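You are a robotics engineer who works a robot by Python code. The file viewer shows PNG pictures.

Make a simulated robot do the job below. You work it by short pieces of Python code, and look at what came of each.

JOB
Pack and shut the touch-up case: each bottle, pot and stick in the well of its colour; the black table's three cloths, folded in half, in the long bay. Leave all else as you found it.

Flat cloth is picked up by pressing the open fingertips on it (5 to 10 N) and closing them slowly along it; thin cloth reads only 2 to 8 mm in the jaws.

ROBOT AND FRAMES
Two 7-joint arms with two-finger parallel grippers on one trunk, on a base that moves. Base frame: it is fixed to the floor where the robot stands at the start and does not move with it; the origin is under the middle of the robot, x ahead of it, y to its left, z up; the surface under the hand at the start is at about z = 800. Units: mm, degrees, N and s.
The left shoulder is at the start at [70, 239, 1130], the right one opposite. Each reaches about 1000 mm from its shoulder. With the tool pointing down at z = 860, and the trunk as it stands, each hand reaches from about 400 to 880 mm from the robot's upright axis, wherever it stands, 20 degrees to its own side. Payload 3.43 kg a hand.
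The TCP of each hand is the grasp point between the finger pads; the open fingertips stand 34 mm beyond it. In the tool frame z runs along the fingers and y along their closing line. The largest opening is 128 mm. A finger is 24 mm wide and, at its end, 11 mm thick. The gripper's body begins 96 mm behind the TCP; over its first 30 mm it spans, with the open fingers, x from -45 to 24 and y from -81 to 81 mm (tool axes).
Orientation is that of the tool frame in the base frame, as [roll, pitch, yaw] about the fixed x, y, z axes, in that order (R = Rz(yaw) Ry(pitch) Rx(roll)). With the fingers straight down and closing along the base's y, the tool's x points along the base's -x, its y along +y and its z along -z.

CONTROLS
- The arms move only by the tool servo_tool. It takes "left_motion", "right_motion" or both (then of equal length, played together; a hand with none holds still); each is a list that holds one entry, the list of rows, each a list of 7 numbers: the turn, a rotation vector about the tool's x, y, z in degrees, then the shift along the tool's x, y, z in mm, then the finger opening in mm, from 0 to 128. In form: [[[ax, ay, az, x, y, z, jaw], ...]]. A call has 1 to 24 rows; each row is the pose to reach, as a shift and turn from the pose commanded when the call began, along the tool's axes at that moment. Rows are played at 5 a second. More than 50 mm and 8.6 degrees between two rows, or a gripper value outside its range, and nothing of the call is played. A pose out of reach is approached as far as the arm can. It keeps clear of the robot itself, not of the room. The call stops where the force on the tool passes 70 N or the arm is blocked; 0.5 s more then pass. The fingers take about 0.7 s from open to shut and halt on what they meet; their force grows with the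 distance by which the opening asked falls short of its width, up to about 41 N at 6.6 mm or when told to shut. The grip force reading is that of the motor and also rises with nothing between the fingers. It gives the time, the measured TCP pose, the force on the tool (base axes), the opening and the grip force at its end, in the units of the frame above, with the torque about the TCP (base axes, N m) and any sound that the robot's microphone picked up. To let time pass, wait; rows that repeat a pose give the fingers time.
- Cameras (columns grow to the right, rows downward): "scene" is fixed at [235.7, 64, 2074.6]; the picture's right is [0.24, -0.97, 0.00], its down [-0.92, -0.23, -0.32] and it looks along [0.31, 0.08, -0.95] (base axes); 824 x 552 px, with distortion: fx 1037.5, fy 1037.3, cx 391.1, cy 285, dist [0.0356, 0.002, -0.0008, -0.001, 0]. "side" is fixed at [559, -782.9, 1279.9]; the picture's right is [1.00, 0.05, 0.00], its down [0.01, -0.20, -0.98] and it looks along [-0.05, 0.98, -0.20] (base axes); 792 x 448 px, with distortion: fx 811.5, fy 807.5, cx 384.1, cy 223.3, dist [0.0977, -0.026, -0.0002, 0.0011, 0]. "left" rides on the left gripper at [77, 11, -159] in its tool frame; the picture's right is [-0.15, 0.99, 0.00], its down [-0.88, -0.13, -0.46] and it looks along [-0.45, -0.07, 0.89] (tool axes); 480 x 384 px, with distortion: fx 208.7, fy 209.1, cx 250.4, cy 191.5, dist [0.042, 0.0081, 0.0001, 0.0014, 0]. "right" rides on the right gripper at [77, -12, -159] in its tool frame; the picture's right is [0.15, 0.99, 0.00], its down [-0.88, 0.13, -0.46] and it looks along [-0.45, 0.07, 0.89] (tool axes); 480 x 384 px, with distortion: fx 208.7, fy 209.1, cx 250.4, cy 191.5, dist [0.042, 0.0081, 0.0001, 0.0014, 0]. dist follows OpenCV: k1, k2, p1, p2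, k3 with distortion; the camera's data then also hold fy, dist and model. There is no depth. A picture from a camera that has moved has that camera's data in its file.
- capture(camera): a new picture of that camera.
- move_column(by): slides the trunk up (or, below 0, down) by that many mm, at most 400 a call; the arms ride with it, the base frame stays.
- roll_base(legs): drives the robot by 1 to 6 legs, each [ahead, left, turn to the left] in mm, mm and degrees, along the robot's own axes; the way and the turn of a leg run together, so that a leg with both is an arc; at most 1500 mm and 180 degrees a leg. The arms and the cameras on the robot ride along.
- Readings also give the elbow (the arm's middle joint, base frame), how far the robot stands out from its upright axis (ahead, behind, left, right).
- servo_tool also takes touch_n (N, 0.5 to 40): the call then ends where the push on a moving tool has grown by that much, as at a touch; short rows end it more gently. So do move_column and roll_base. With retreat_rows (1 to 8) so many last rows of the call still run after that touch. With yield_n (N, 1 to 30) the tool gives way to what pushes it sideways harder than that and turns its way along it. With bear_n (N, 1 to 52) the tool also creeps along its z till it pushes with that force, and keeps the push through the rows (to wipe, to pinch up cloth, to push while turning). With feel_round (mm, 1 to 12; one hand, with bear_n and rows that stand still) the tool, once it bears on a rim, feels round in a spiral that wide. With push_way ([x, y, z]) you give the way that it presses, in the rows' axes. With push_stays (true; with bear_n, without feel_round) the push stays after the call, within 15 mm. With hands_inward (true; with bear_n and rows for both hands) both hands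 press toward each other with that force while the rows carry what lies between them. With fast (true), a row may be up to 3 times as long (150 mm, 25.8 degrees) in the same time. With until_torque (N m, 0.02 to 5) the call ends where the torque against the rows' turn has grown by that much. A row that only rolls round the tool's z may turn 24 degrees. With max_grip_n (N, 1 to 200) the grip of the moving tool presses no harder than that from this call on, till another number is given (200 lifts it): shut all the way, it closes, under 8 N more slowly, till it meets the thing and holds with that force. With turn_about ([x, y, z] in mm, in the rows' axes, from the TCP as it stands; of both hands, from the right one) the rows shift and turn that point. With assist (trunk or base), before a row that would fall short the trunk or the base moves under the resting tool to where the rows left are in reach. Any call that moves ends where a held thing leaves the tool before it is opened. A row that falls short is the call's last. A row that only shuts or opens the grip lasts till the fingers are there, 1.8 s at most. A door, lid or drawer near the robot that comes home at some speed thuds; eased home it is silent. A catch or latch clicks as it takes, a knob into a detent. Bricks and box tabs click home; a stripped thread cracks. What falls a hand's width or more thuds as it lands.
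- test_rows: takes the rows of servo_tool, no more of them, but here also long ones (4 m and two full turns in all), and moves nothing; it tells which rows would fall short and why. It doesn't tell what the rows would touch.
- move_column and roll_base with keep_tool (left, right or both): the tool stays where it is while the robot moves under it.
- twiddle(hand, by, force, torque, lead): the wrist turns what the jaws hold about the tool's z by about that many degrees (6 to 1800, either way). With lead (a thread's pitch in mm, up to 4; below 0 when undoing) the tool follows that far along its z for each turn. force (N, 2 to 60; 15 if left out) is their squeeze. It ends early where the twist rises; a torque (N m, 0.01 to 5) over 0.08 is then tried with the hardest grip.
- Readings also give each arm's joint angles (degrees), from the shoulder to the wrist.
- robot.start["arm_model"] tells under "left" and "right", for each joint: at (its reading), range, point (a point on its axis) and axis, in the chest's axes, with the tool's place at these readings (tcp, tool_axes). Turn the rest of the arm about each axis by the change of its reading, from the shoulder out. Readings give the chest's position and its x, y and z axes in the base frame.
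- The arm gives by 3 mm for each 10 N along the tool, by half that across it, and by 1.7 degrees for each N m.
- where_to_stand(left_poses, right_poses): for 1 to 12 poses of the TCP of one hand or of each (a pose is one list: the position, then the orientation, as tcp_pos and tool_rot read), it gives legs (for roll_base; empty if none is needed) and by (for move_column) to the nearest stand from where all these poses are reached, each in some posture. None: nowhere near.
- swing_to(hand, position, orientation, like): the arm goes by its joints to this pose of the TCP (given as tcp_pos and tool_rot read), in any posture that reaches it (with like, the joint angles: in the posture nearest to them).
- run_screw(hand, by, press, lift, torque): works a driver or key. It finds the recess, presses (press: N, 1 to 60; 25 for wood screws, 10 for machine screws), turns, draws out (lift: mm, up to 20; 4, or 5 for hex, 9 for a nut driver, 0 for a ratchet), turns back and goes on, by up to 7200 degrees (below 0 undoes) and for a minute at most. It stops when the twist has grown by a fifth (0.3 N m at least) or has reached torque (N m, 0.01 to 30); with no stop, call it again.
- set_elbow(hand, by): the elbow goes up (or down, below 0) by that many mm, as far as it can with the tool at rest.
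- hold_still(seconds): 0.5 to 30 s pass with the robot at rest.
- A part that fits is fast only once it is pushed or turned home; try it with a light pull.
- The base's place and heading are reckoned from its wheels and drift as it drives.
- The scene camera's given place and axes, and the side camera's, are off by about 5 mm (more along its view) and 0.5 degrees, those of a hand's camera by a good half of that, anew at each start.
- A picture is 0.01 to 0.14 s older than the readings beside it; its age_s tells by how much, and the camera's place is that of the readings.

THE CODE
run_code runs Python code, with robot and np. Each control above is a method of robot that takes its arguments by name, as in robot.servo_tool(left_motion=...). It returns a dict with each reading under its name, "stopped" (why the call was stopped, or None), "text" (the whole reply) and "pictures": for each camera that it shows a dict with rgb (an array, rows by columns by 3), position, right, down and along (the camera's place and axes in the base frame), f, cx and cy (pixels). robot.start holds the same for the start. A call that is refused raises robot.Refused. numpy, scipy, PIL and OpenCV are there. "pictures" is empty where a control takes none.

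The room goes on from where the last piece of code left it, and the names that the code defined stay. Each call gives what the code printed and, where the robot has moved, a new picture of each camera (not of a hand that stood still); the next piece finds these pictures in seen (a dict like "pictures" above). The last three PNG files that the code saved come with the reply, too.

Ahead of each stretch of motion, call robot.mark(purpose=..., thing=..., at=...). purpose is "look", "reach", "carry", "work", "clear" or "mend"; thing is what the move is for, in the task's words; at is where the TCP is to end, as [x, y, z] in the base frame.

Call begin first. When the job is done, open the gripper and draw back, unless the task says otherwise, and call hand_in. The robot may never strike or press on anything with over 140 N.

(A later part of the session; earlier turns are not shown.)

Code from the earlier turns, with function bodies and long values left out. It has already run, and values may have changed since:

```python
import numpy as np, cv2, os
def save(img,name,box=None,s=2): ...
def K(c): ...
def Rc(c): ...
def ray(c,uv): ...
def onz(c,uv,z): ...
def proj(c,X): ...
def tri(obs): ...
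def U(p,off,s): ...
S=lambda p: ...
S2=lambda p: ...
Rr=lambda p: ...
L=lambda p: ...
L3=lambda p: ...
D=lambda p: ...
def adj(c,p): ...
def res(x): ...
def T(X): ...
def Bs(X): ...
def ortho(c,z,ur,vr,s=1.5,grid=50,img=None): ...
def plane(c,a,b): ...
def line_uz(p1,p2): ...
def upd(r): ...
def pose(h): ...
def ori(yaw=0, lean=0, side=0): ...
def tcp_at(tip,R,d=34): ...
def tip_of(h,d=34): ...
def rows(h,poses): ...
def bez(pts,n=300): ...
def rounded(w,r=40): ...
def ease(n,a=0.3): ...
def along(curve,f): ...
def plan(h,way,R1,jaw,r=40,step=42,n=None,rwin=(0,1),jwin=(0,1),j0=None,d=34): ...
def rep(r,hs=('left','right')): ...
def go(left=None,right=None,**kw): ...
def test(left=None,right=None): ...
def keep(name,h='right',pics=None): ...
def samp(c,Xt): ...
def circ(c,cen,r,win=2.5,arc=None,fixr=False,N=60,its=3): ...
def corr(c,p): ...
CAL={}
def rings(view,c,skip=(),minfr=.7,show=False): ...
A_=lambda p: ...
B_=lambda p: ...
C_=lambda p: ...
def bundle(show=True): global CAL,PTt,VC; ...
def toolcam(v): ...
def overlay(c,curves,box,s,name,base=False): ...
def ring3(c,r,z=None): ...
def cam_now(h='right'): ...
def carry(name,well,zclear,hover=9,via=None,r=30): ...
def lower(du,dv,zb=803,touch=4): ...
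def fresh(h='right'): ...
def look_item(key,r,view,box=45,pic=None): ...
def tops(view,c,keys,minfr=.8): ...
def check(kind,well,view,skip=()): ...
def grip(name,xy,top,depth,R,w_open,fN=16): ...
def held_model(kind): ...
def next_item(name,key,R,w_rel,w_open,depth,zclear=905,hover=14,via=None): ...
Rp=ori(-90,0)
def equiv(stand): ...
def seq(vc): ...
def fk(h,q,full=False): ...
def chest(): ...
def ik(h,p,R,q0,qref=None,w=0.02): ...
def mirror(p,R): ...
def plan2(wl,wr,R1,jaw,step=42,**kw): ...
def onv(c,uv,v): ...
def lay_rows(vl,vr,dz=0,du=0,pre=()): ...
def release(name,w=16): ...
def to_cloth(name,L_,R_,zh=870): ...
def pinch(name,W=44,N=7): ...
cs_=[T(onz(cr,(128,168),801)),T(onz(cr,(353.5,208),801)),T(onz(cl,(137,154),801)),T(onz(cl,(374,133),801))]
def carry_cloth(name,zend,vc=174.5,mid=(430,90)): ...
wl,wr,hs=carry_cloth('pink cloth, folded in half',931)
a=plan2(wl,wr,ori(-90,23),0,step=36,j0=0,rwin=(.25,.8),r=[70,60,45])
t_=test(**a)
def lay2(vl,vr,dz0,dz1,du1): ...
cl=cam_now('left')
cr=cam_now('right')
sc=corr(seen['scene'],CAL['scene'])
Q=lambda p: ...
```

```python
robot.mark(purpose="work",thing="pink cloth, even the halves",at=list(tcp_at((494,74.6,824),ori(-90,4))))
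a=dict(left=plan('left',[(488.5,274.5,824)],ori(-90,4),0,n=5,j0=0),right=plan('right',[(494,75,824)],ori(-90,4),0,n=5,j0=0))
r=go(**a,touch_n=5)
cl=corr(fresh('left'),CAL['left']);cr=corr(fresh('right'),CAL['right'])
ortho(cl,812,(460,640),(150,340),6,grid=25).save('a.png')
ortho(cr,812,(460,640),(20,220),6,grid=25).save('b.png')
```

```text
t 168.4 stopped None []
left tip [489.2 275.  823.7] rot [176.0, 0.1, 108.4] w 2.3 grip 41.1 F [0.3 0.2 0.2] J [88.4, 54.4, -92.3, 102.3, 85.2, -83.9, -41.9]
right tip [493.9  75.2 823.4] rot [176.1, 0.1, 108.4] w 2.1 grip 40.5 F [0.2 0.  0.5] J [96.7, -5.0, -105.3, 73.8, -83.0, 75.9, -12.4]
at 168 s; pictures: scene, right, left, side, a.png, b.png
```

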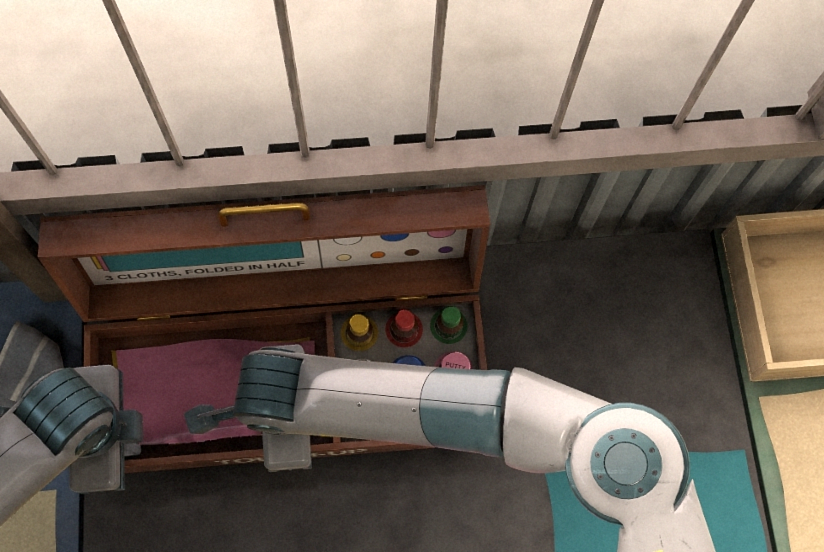

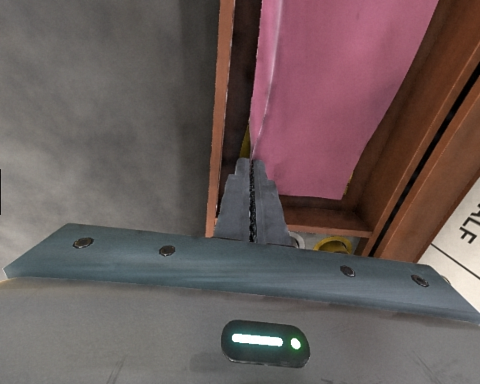

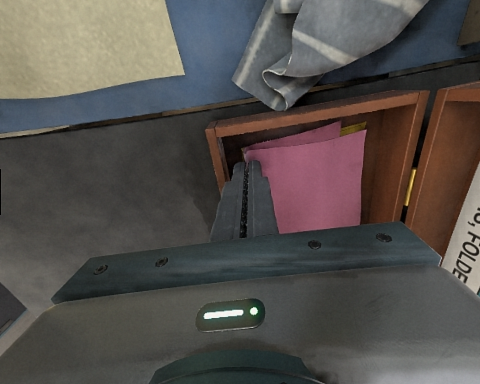

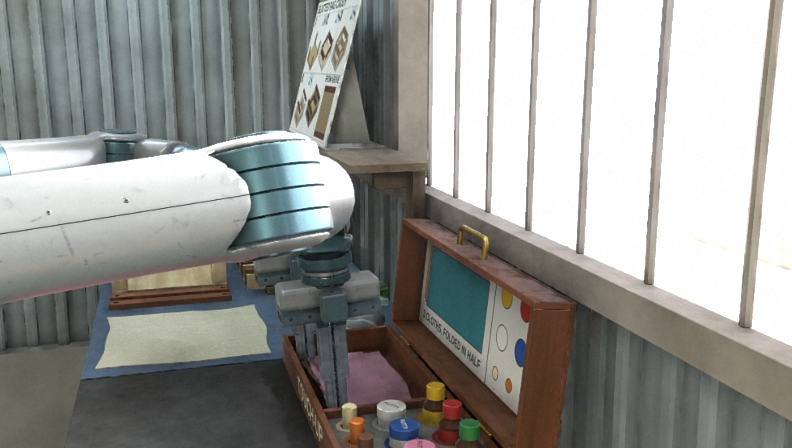

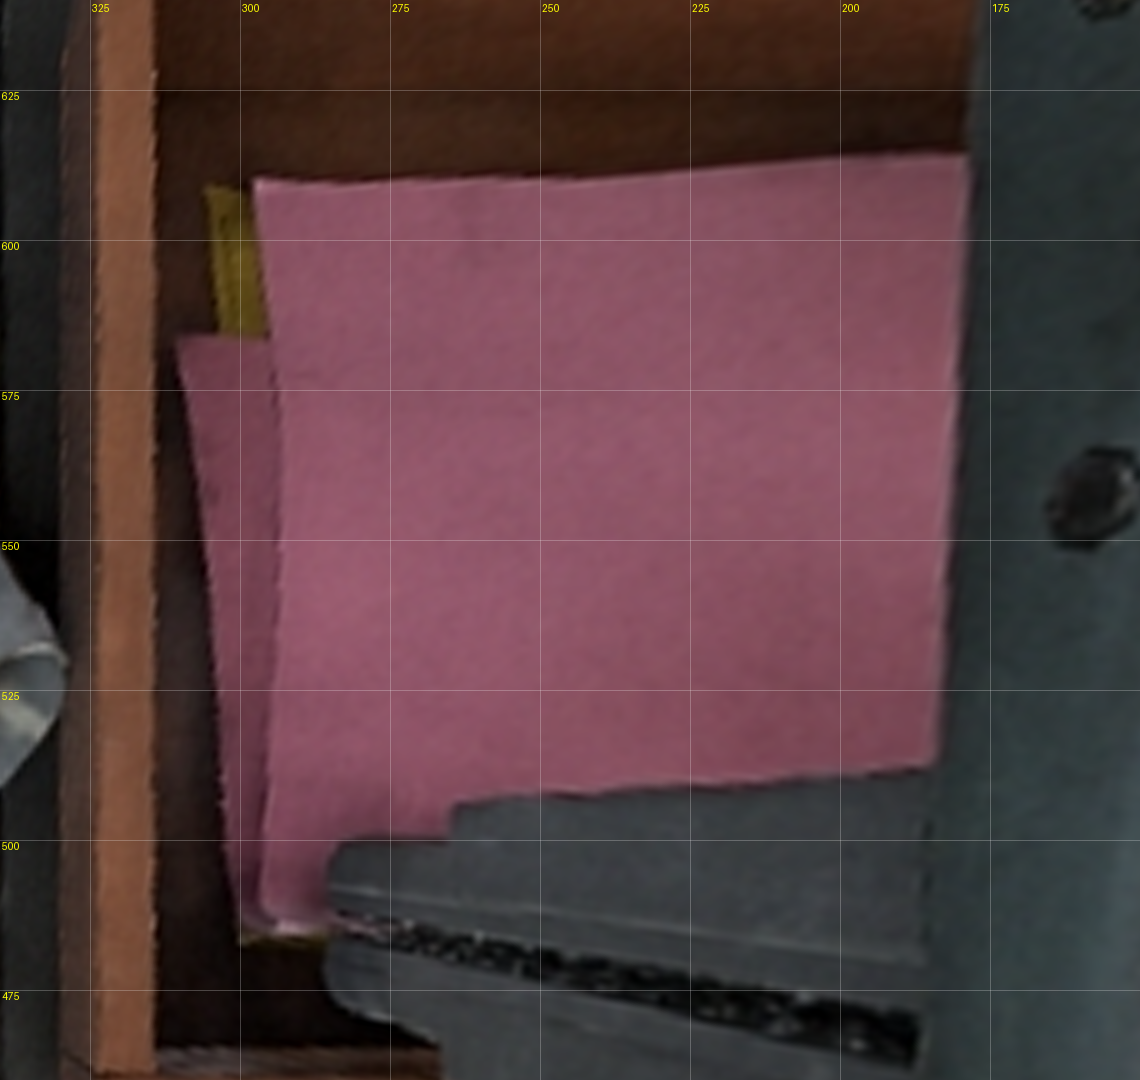

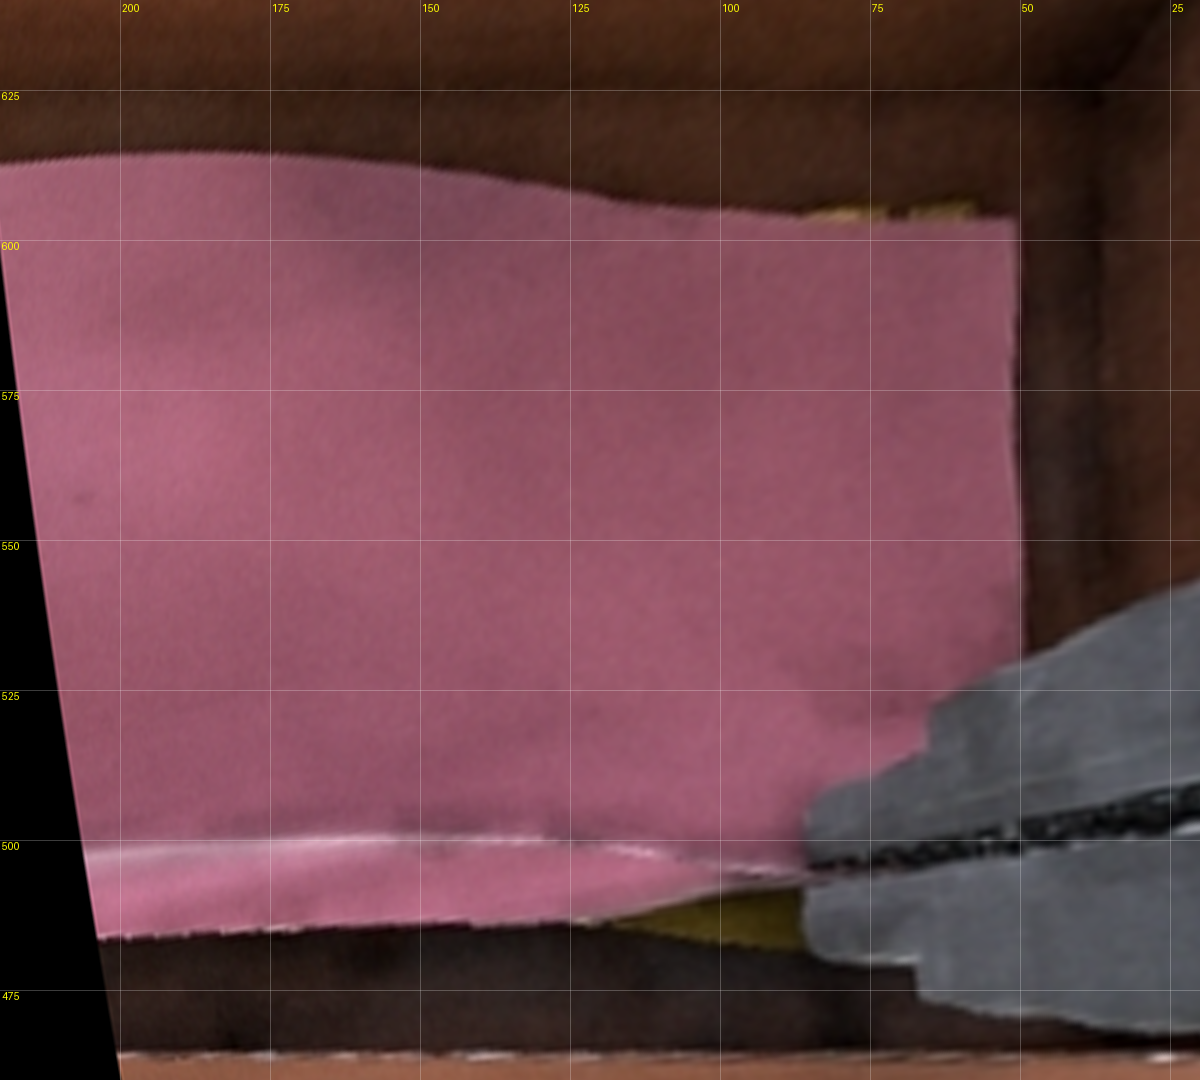

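```python
robot.mark(purpose="mend",thing="pink cloth, even the halves",at=list(tcp_at((490,75,938),Rp)))
Rm=ori(-90,2,3.4)
a=dict(left=plan('left',[(505,274.5,885),(490,274.3,950)],Rm,0,n=11,j0=0),right=plan('right',[(507,75,880),(490,75,938)],Rm,0,n=11,j0=0))
r=go(**a)
def peek():
    save(fresh('left')['rgb'],'a.png',(195,95,305,185),10)
    save(fresh('side')['rgb'],'b.png',(270,270,430,448),6)
    save(fresh('right')['rgb'],'c.png',(190,0,320,190),6)
peek()
```

```text
t 171.0 stopped None []
left tip [489.7 274.3 949.6] rot [178.1, -3.6, 108.3] w 2.3 grip 41.2 F [-0.3  0.2  0.1] J [99.8, 51.0, -89.5, 99.2, 93.3, -98.3, -42.2]
right tip [490.2  74.3 938.2] rot [177.8, -3.3, 108.4] w 2.1 grip 40.9 F [-0.6  0.2 -0.7] J [104.0, -2.0, -97.9, 74.3, -75.7, 82.0, -14.8]
at 172 s; pictures: scene, right, left, side, a.png, b.png, c.png
```

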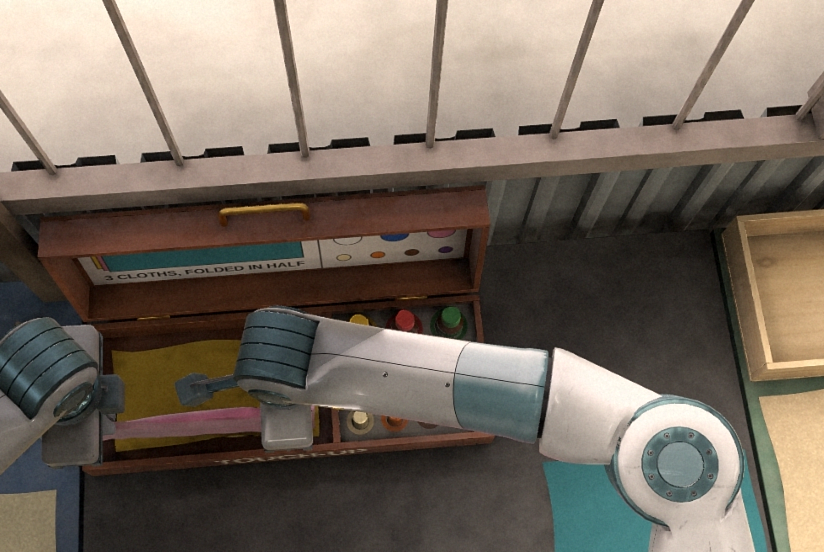

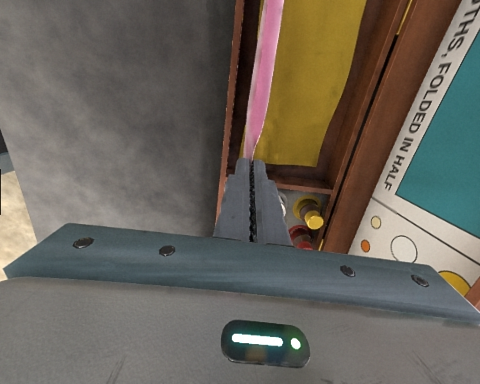

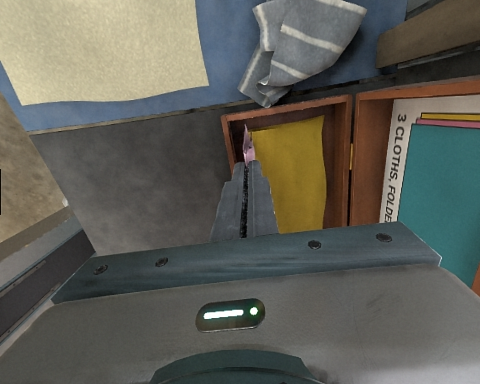

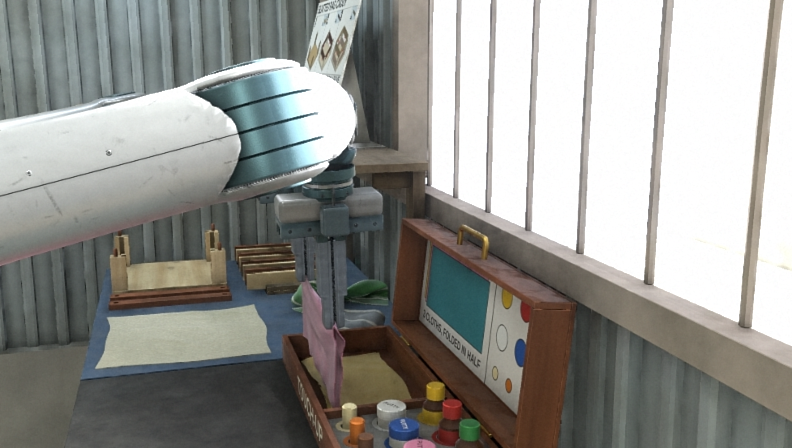

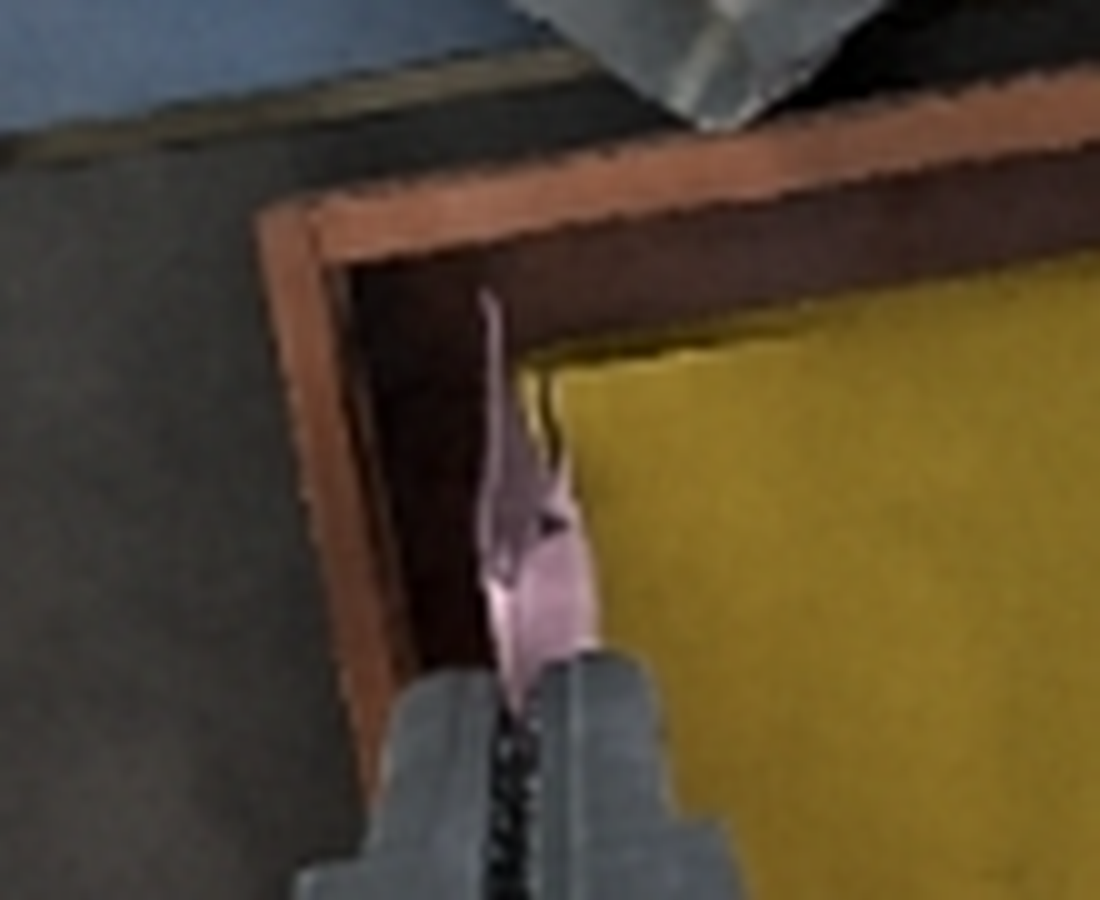

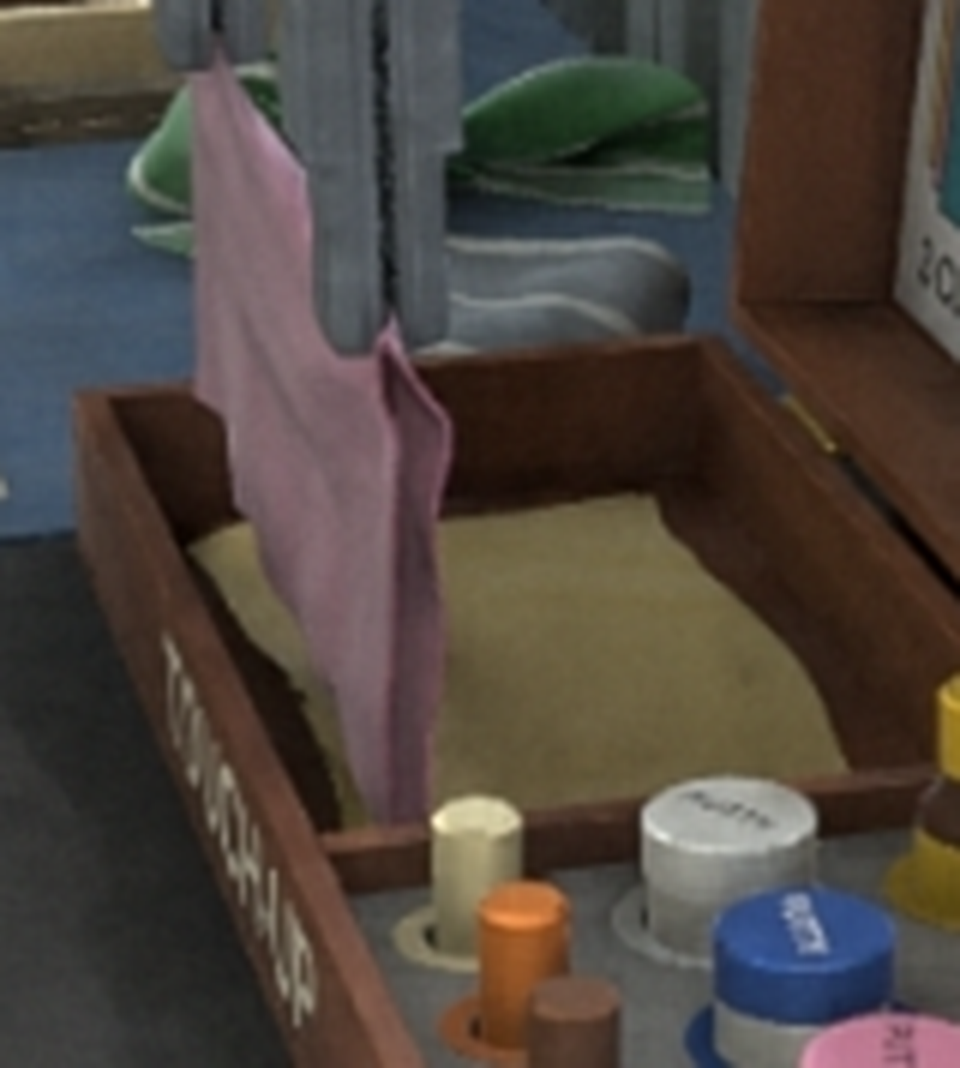

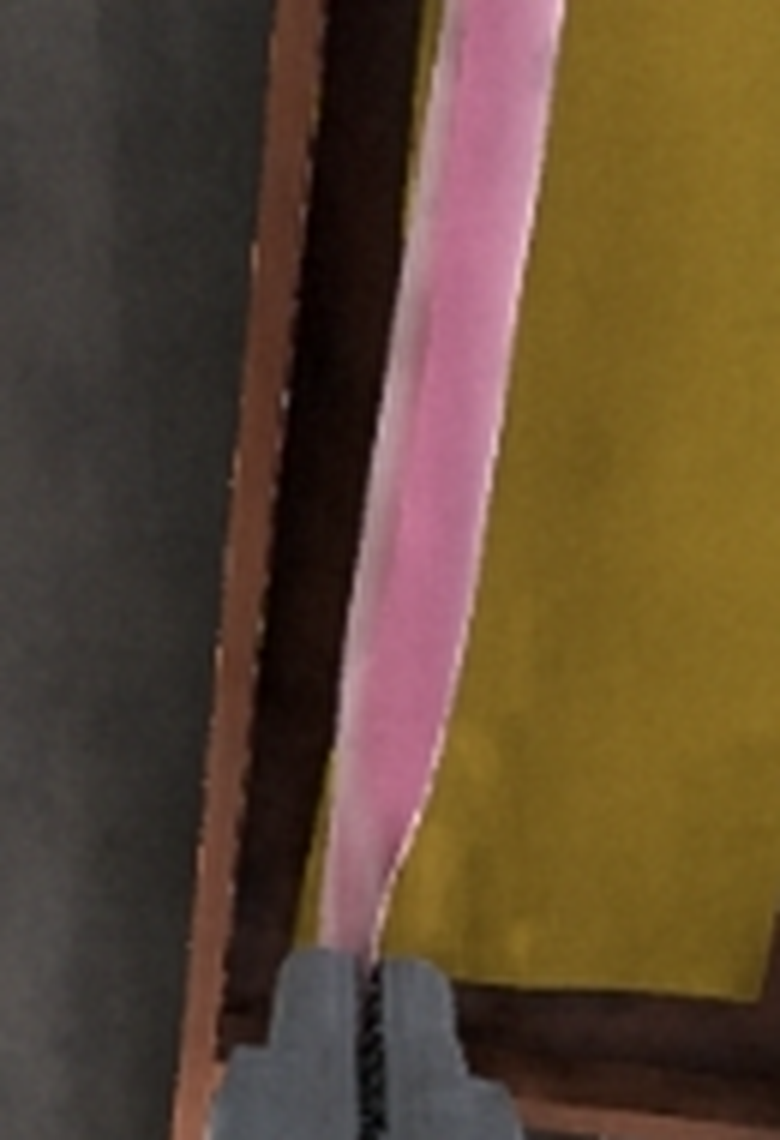

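```python
cl=cam_now('left');cs=corr(seen['side'],CAL['side'])
print('near corner',tri([(cl,U((487,288),(195,95),10)),(cs,U((196,398),(270,270),6))]),T(tri([(cl,U((487,288),(195,95),10)),(cs,U((196,398),(270,270),6))])[0]))
def two(path):
    out={'left':[],'right':[]}
    for ul,zl,ur,zr,l in path:
        sd=np.degrees(np.arctan2(zl-zr,200));R=ori(-90,l,sd);dv=np.sqrt(199.6**2-(zl-zr)**2*0-(ul-ur)**2)/2
        out['left'].append((tcp_at((ul,174.4+dv,zl),R),R,0));out['right'].append((tcp_at((ur,174.4-dv,zr),R),R,0))
    return out
r=go(**two([(488,946,488,934,2),(490,942,490,931,2),(493,939,493,929,2),(495,934,495,928,2),(496,928,496,927.5,2),(497,922,497,927,2),(498,917,499,926,2)]))
peek()
```

```text
near corner (array([362.6, 451.5, 843.5]), [array([-0.9,  0. ]), array([ 0.7, -0. ])]) [486.  314.8 843.5]
t 174.0 stopped None []
left tip [498.3 273.8 917.6] rot [177.7, 2.5, 108.3] w 2.3 grip 41.1 F [0.  0.1 0.5] J [95.4, 53.2, -88.0, 97.6, 94.0, -92.3, -45.6]
right tip [498.9  74.8 926.5] rot [178.0, 2.6, 108.3] w 2.1 grip 41.4 F [-0.4 -0.1  1. ] J [103.7, -6.6, -100.2, 67.7, -75.8, 86.3, -17.3]
at 174 s; pictures: scene, right, left, side, a.png, b.png, c.png
```

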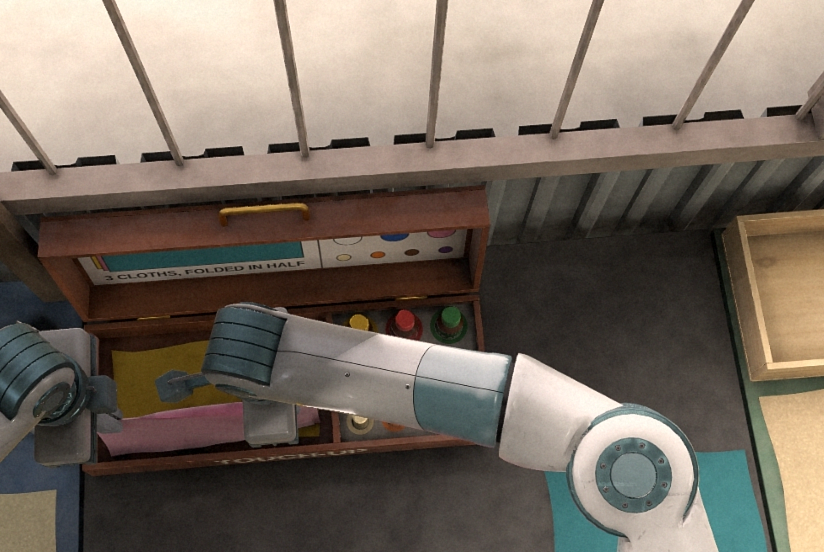

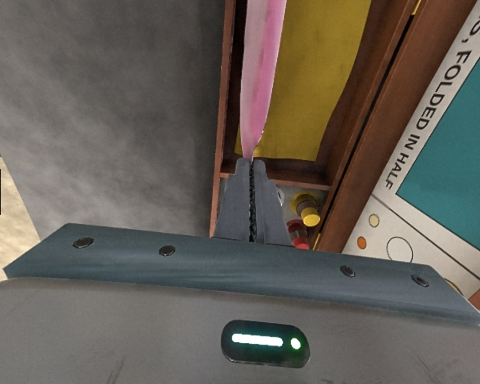

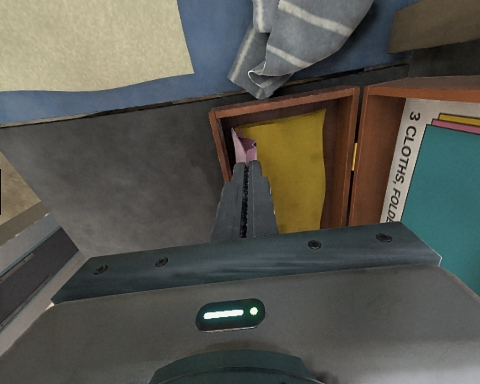

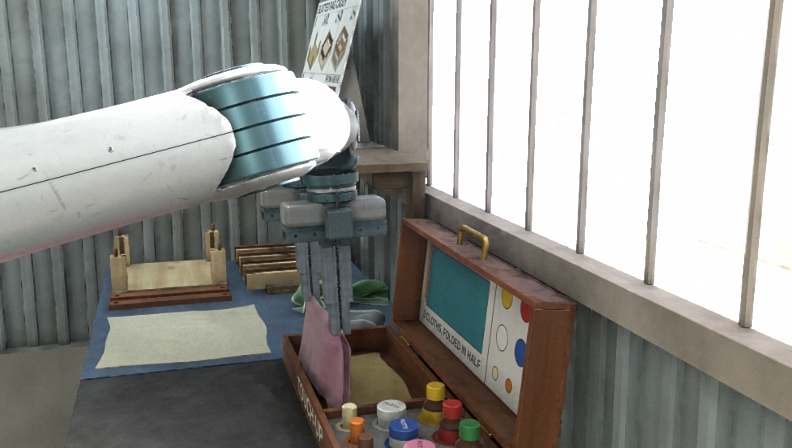

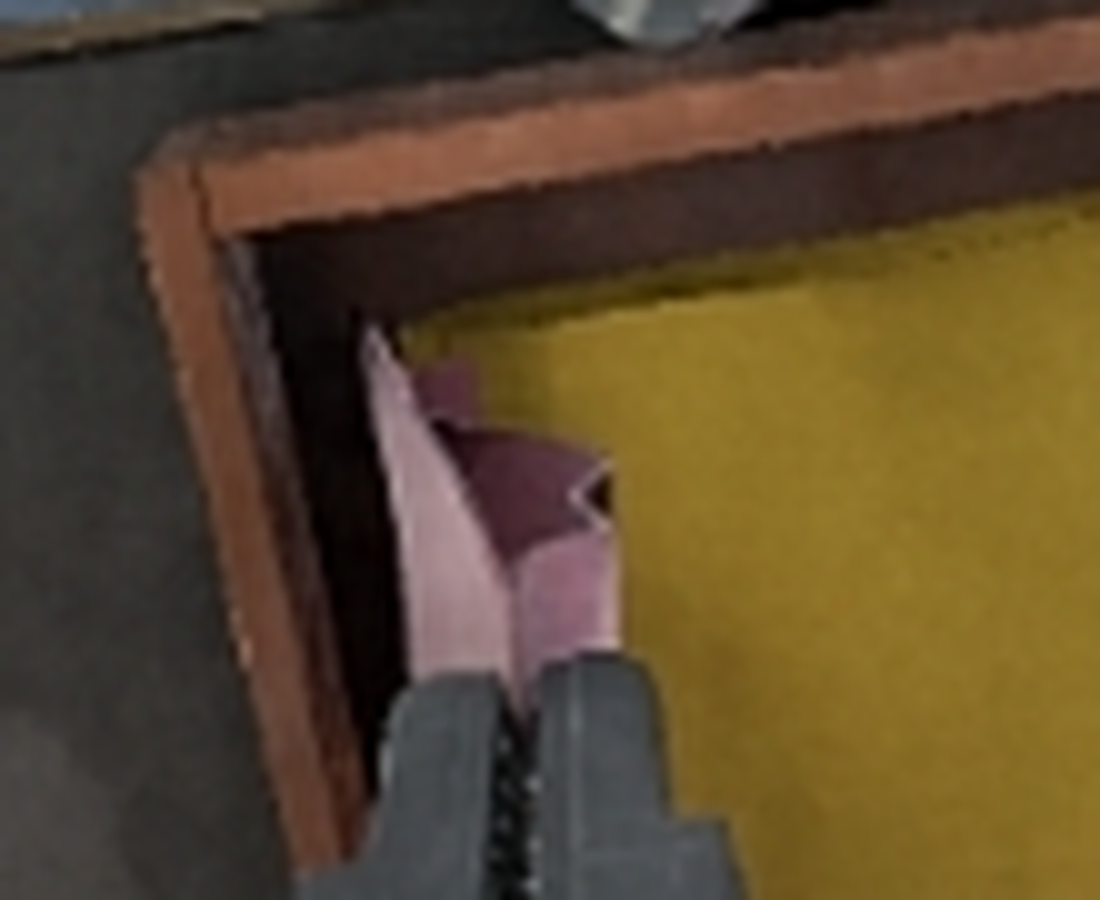

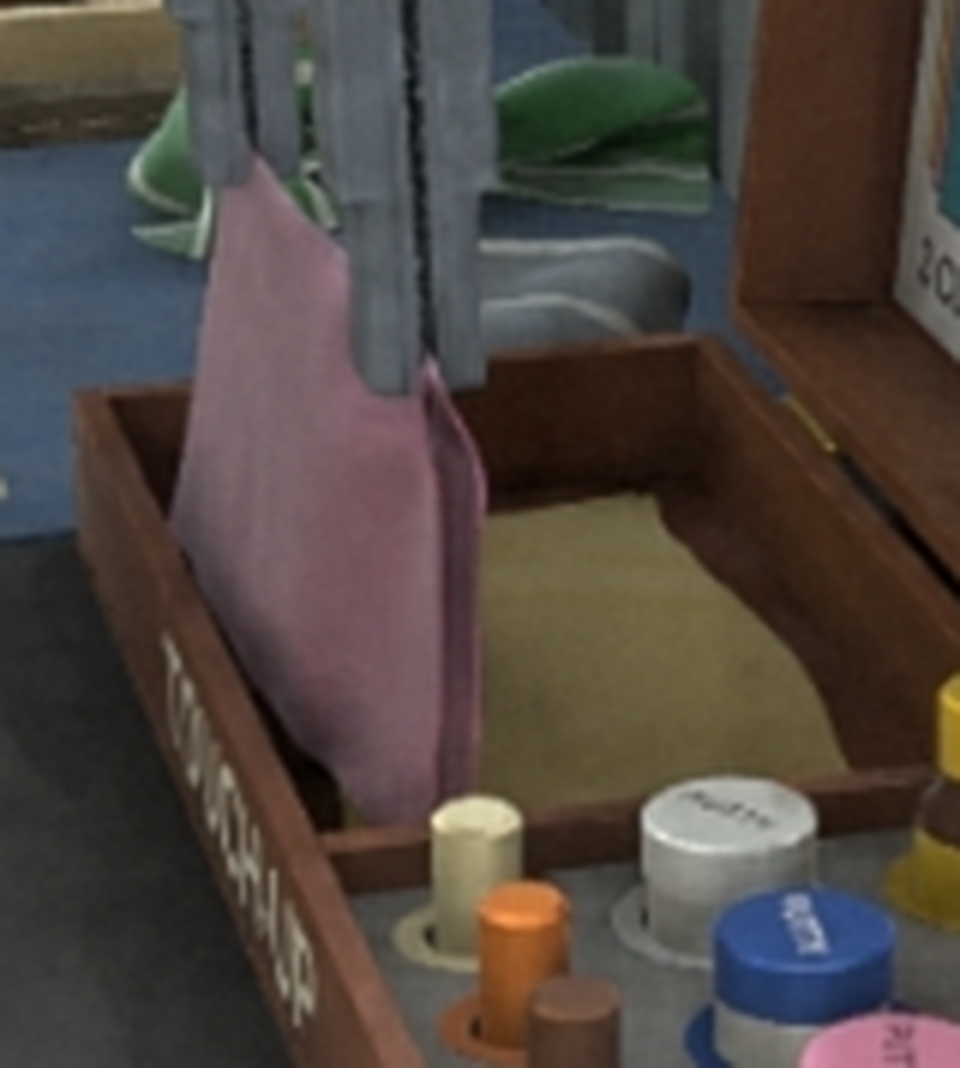

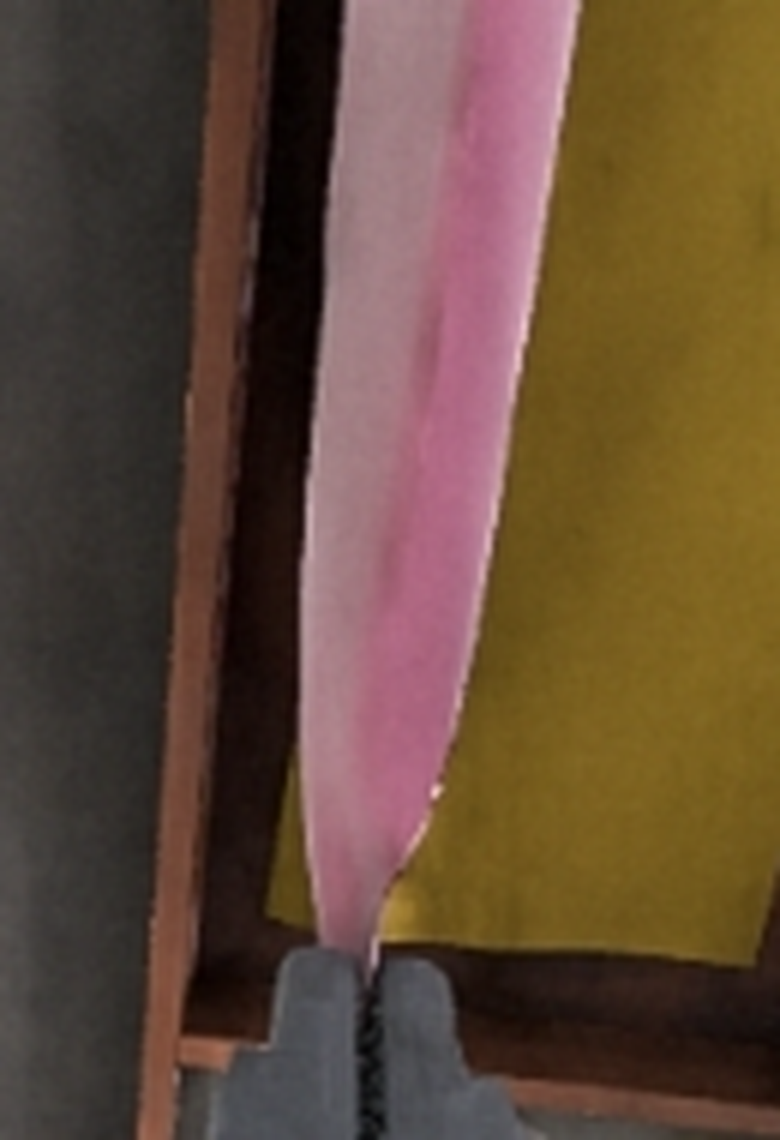

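```python
r=go(**two([(494,928,495,930,2),(487,941,488,935,2),(481,950,481,938,2),(480,951,480,938,2),(483,949,483,936,2),(488,946,488,933,2),(494,943,493,931,2),(500,940,497,929,2),(503,935,499,928,2),(503,929,500,927,2),(502,923,501,926,2)]))
peek()
```

```text
t 176.8 stopped None []
left tip [501.8 274.  922.7] rot [178.2, 1.0, 108.3] w 2.3 grip 41.0 F [-0.2  0.7  0.3] J [96.5, 52.0, -88.9, 96.6, 93.9, -93.7, -45.5]
right tip [500.7  74.2 925.7] rot [178.2, 0.7, 108.3] w 2.1 grip 41.0 F [-0.5 -0.8  0.5] J [103.2, -5.4, -99.4, 68.6, -76.0, 85.1, -17.4]
at 178 s; pictures: scene, left, side, a.png, b.png, c.png
```

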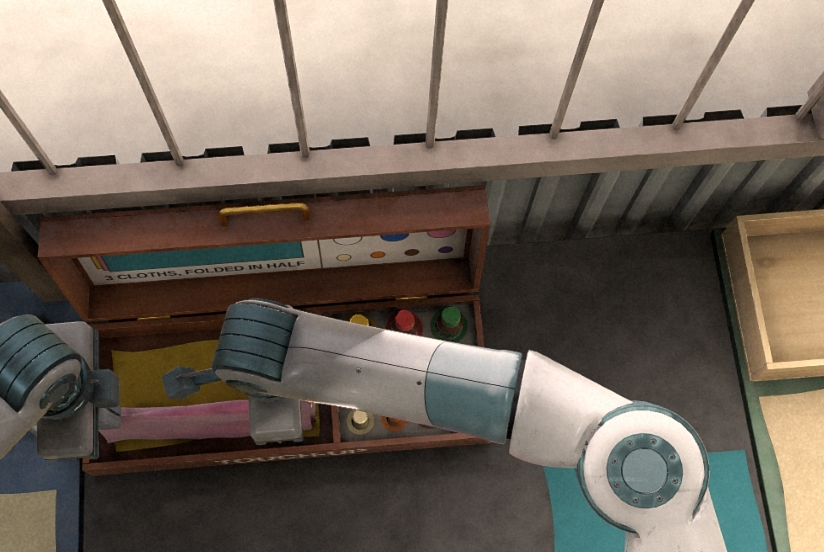

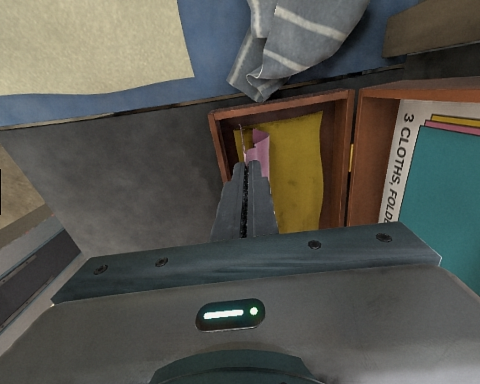

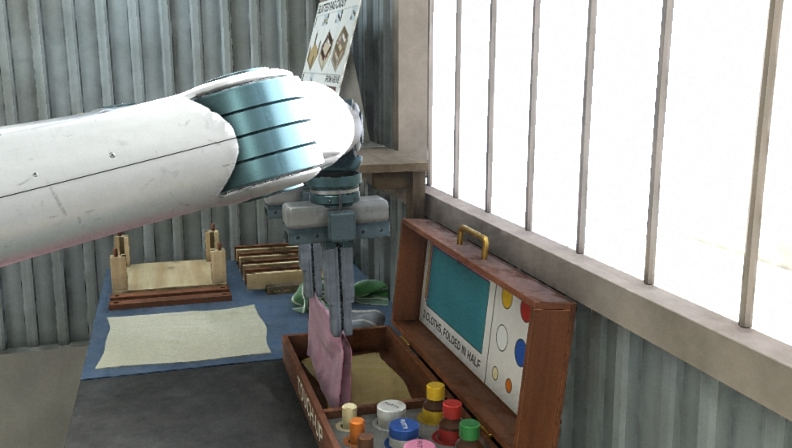

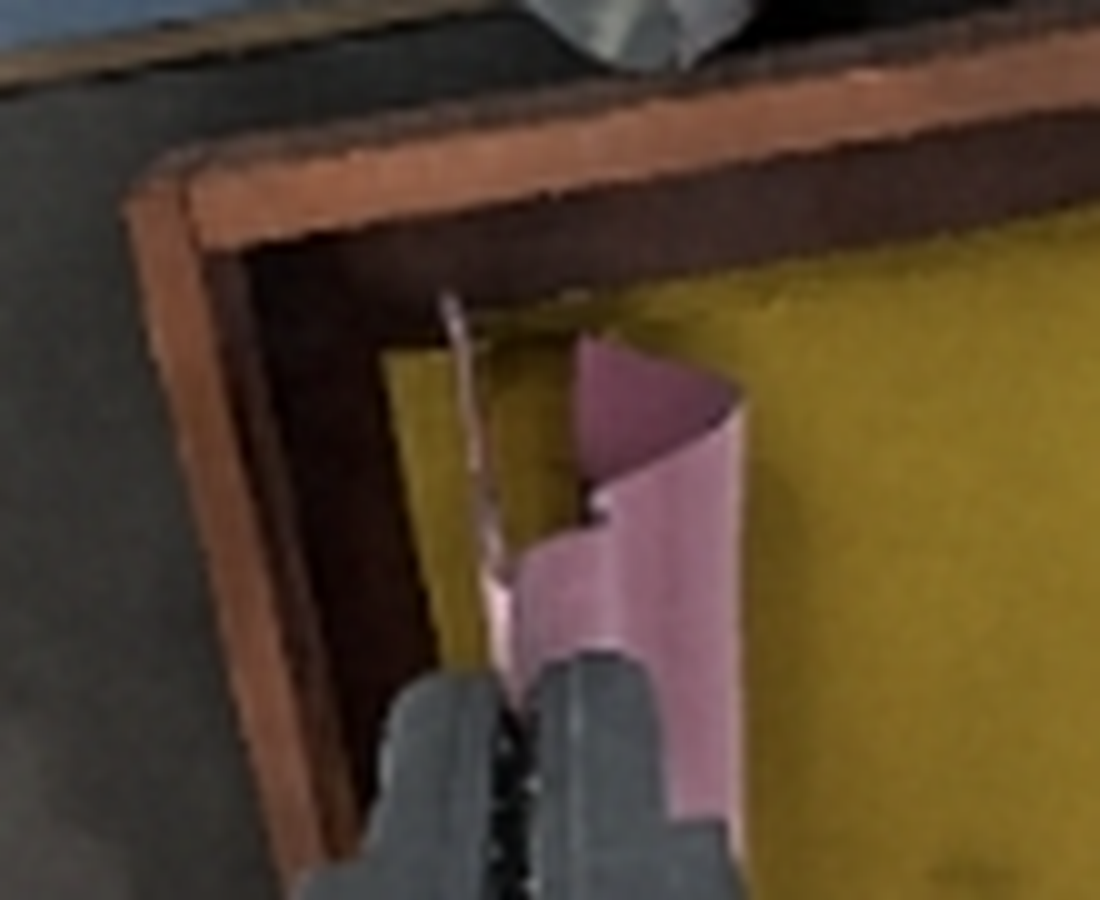

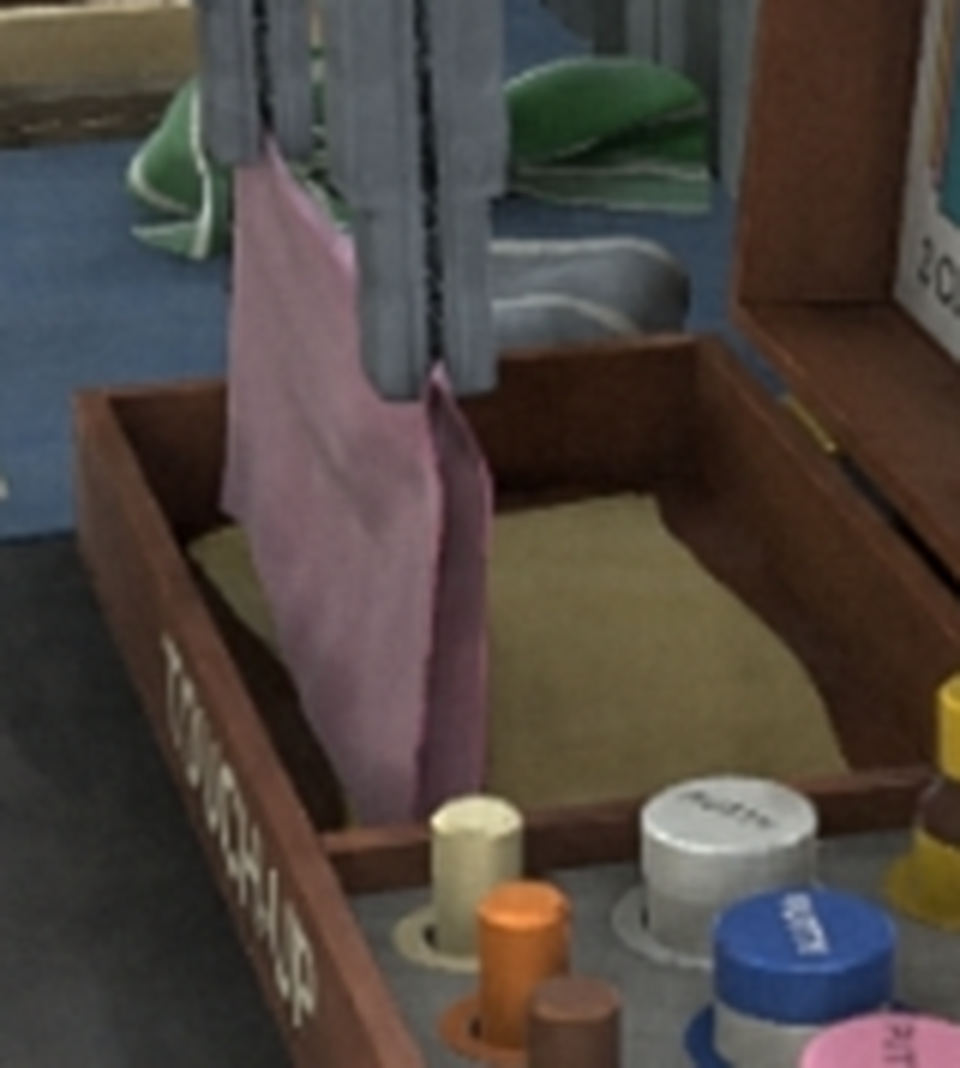

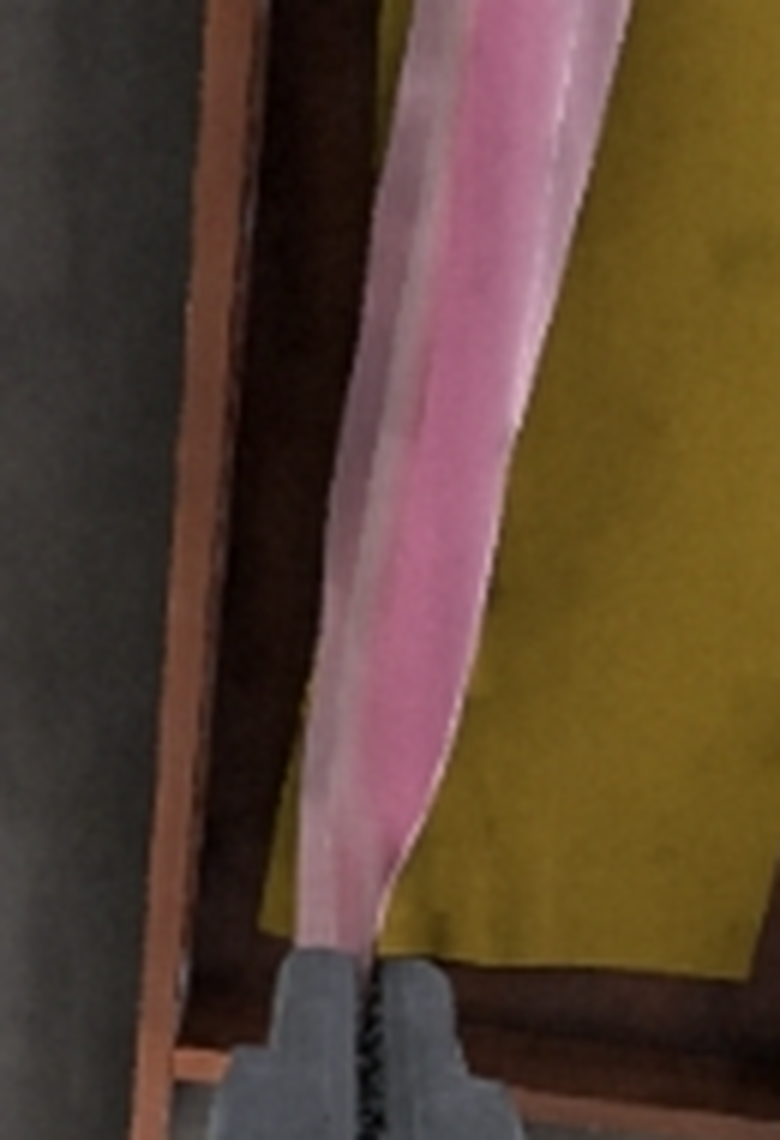

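```python
def corners_left(pts):
    cl=corr(fresh('left'),CAL['left']);return [T(onz(cl,U(p,(195,95),10),z)) for p,z in pts]
print(corners_left([((445,290),816),((585,335),813)]))
r=go(**two([(496,934,496,931,2),(487,943,487,935,2),(478,947,478,937,2),(476,947,476,937,2),(480,946,480,935,2),(485,944,485,933,2),(489,941,489,931,2),(492,937,492,929,2),(494,932,494,928,2),(496,927,496,927,2),(499,923,498,926,2)]))
peek()
```

```text
[array([493.2, 306.9, 816. ]), array([511.8, 297.3, 813. ])]
t 180.2 stopped None []
left tip [499.  274.7 923.5] rot [178.1, 1.0, 108.3] w 2.3 grip 41.5 F [-0.4  0.3  0.7] J [96.0, 52.4, -88.0, 97.2, 93.6, -94.1, -45.1]
right tip [497.7  75.1 926. ] rot [177.7, 0.9, 108.4] w 2.1 grip 41.1 F [-0.3 -0.   1. ] J [104.0, -5.4, -100.3, 69.7, -75.5, 84.2, -16.7]
at 181 s; pictures: scene, right, left, side, a.png, b.png, c.png
```

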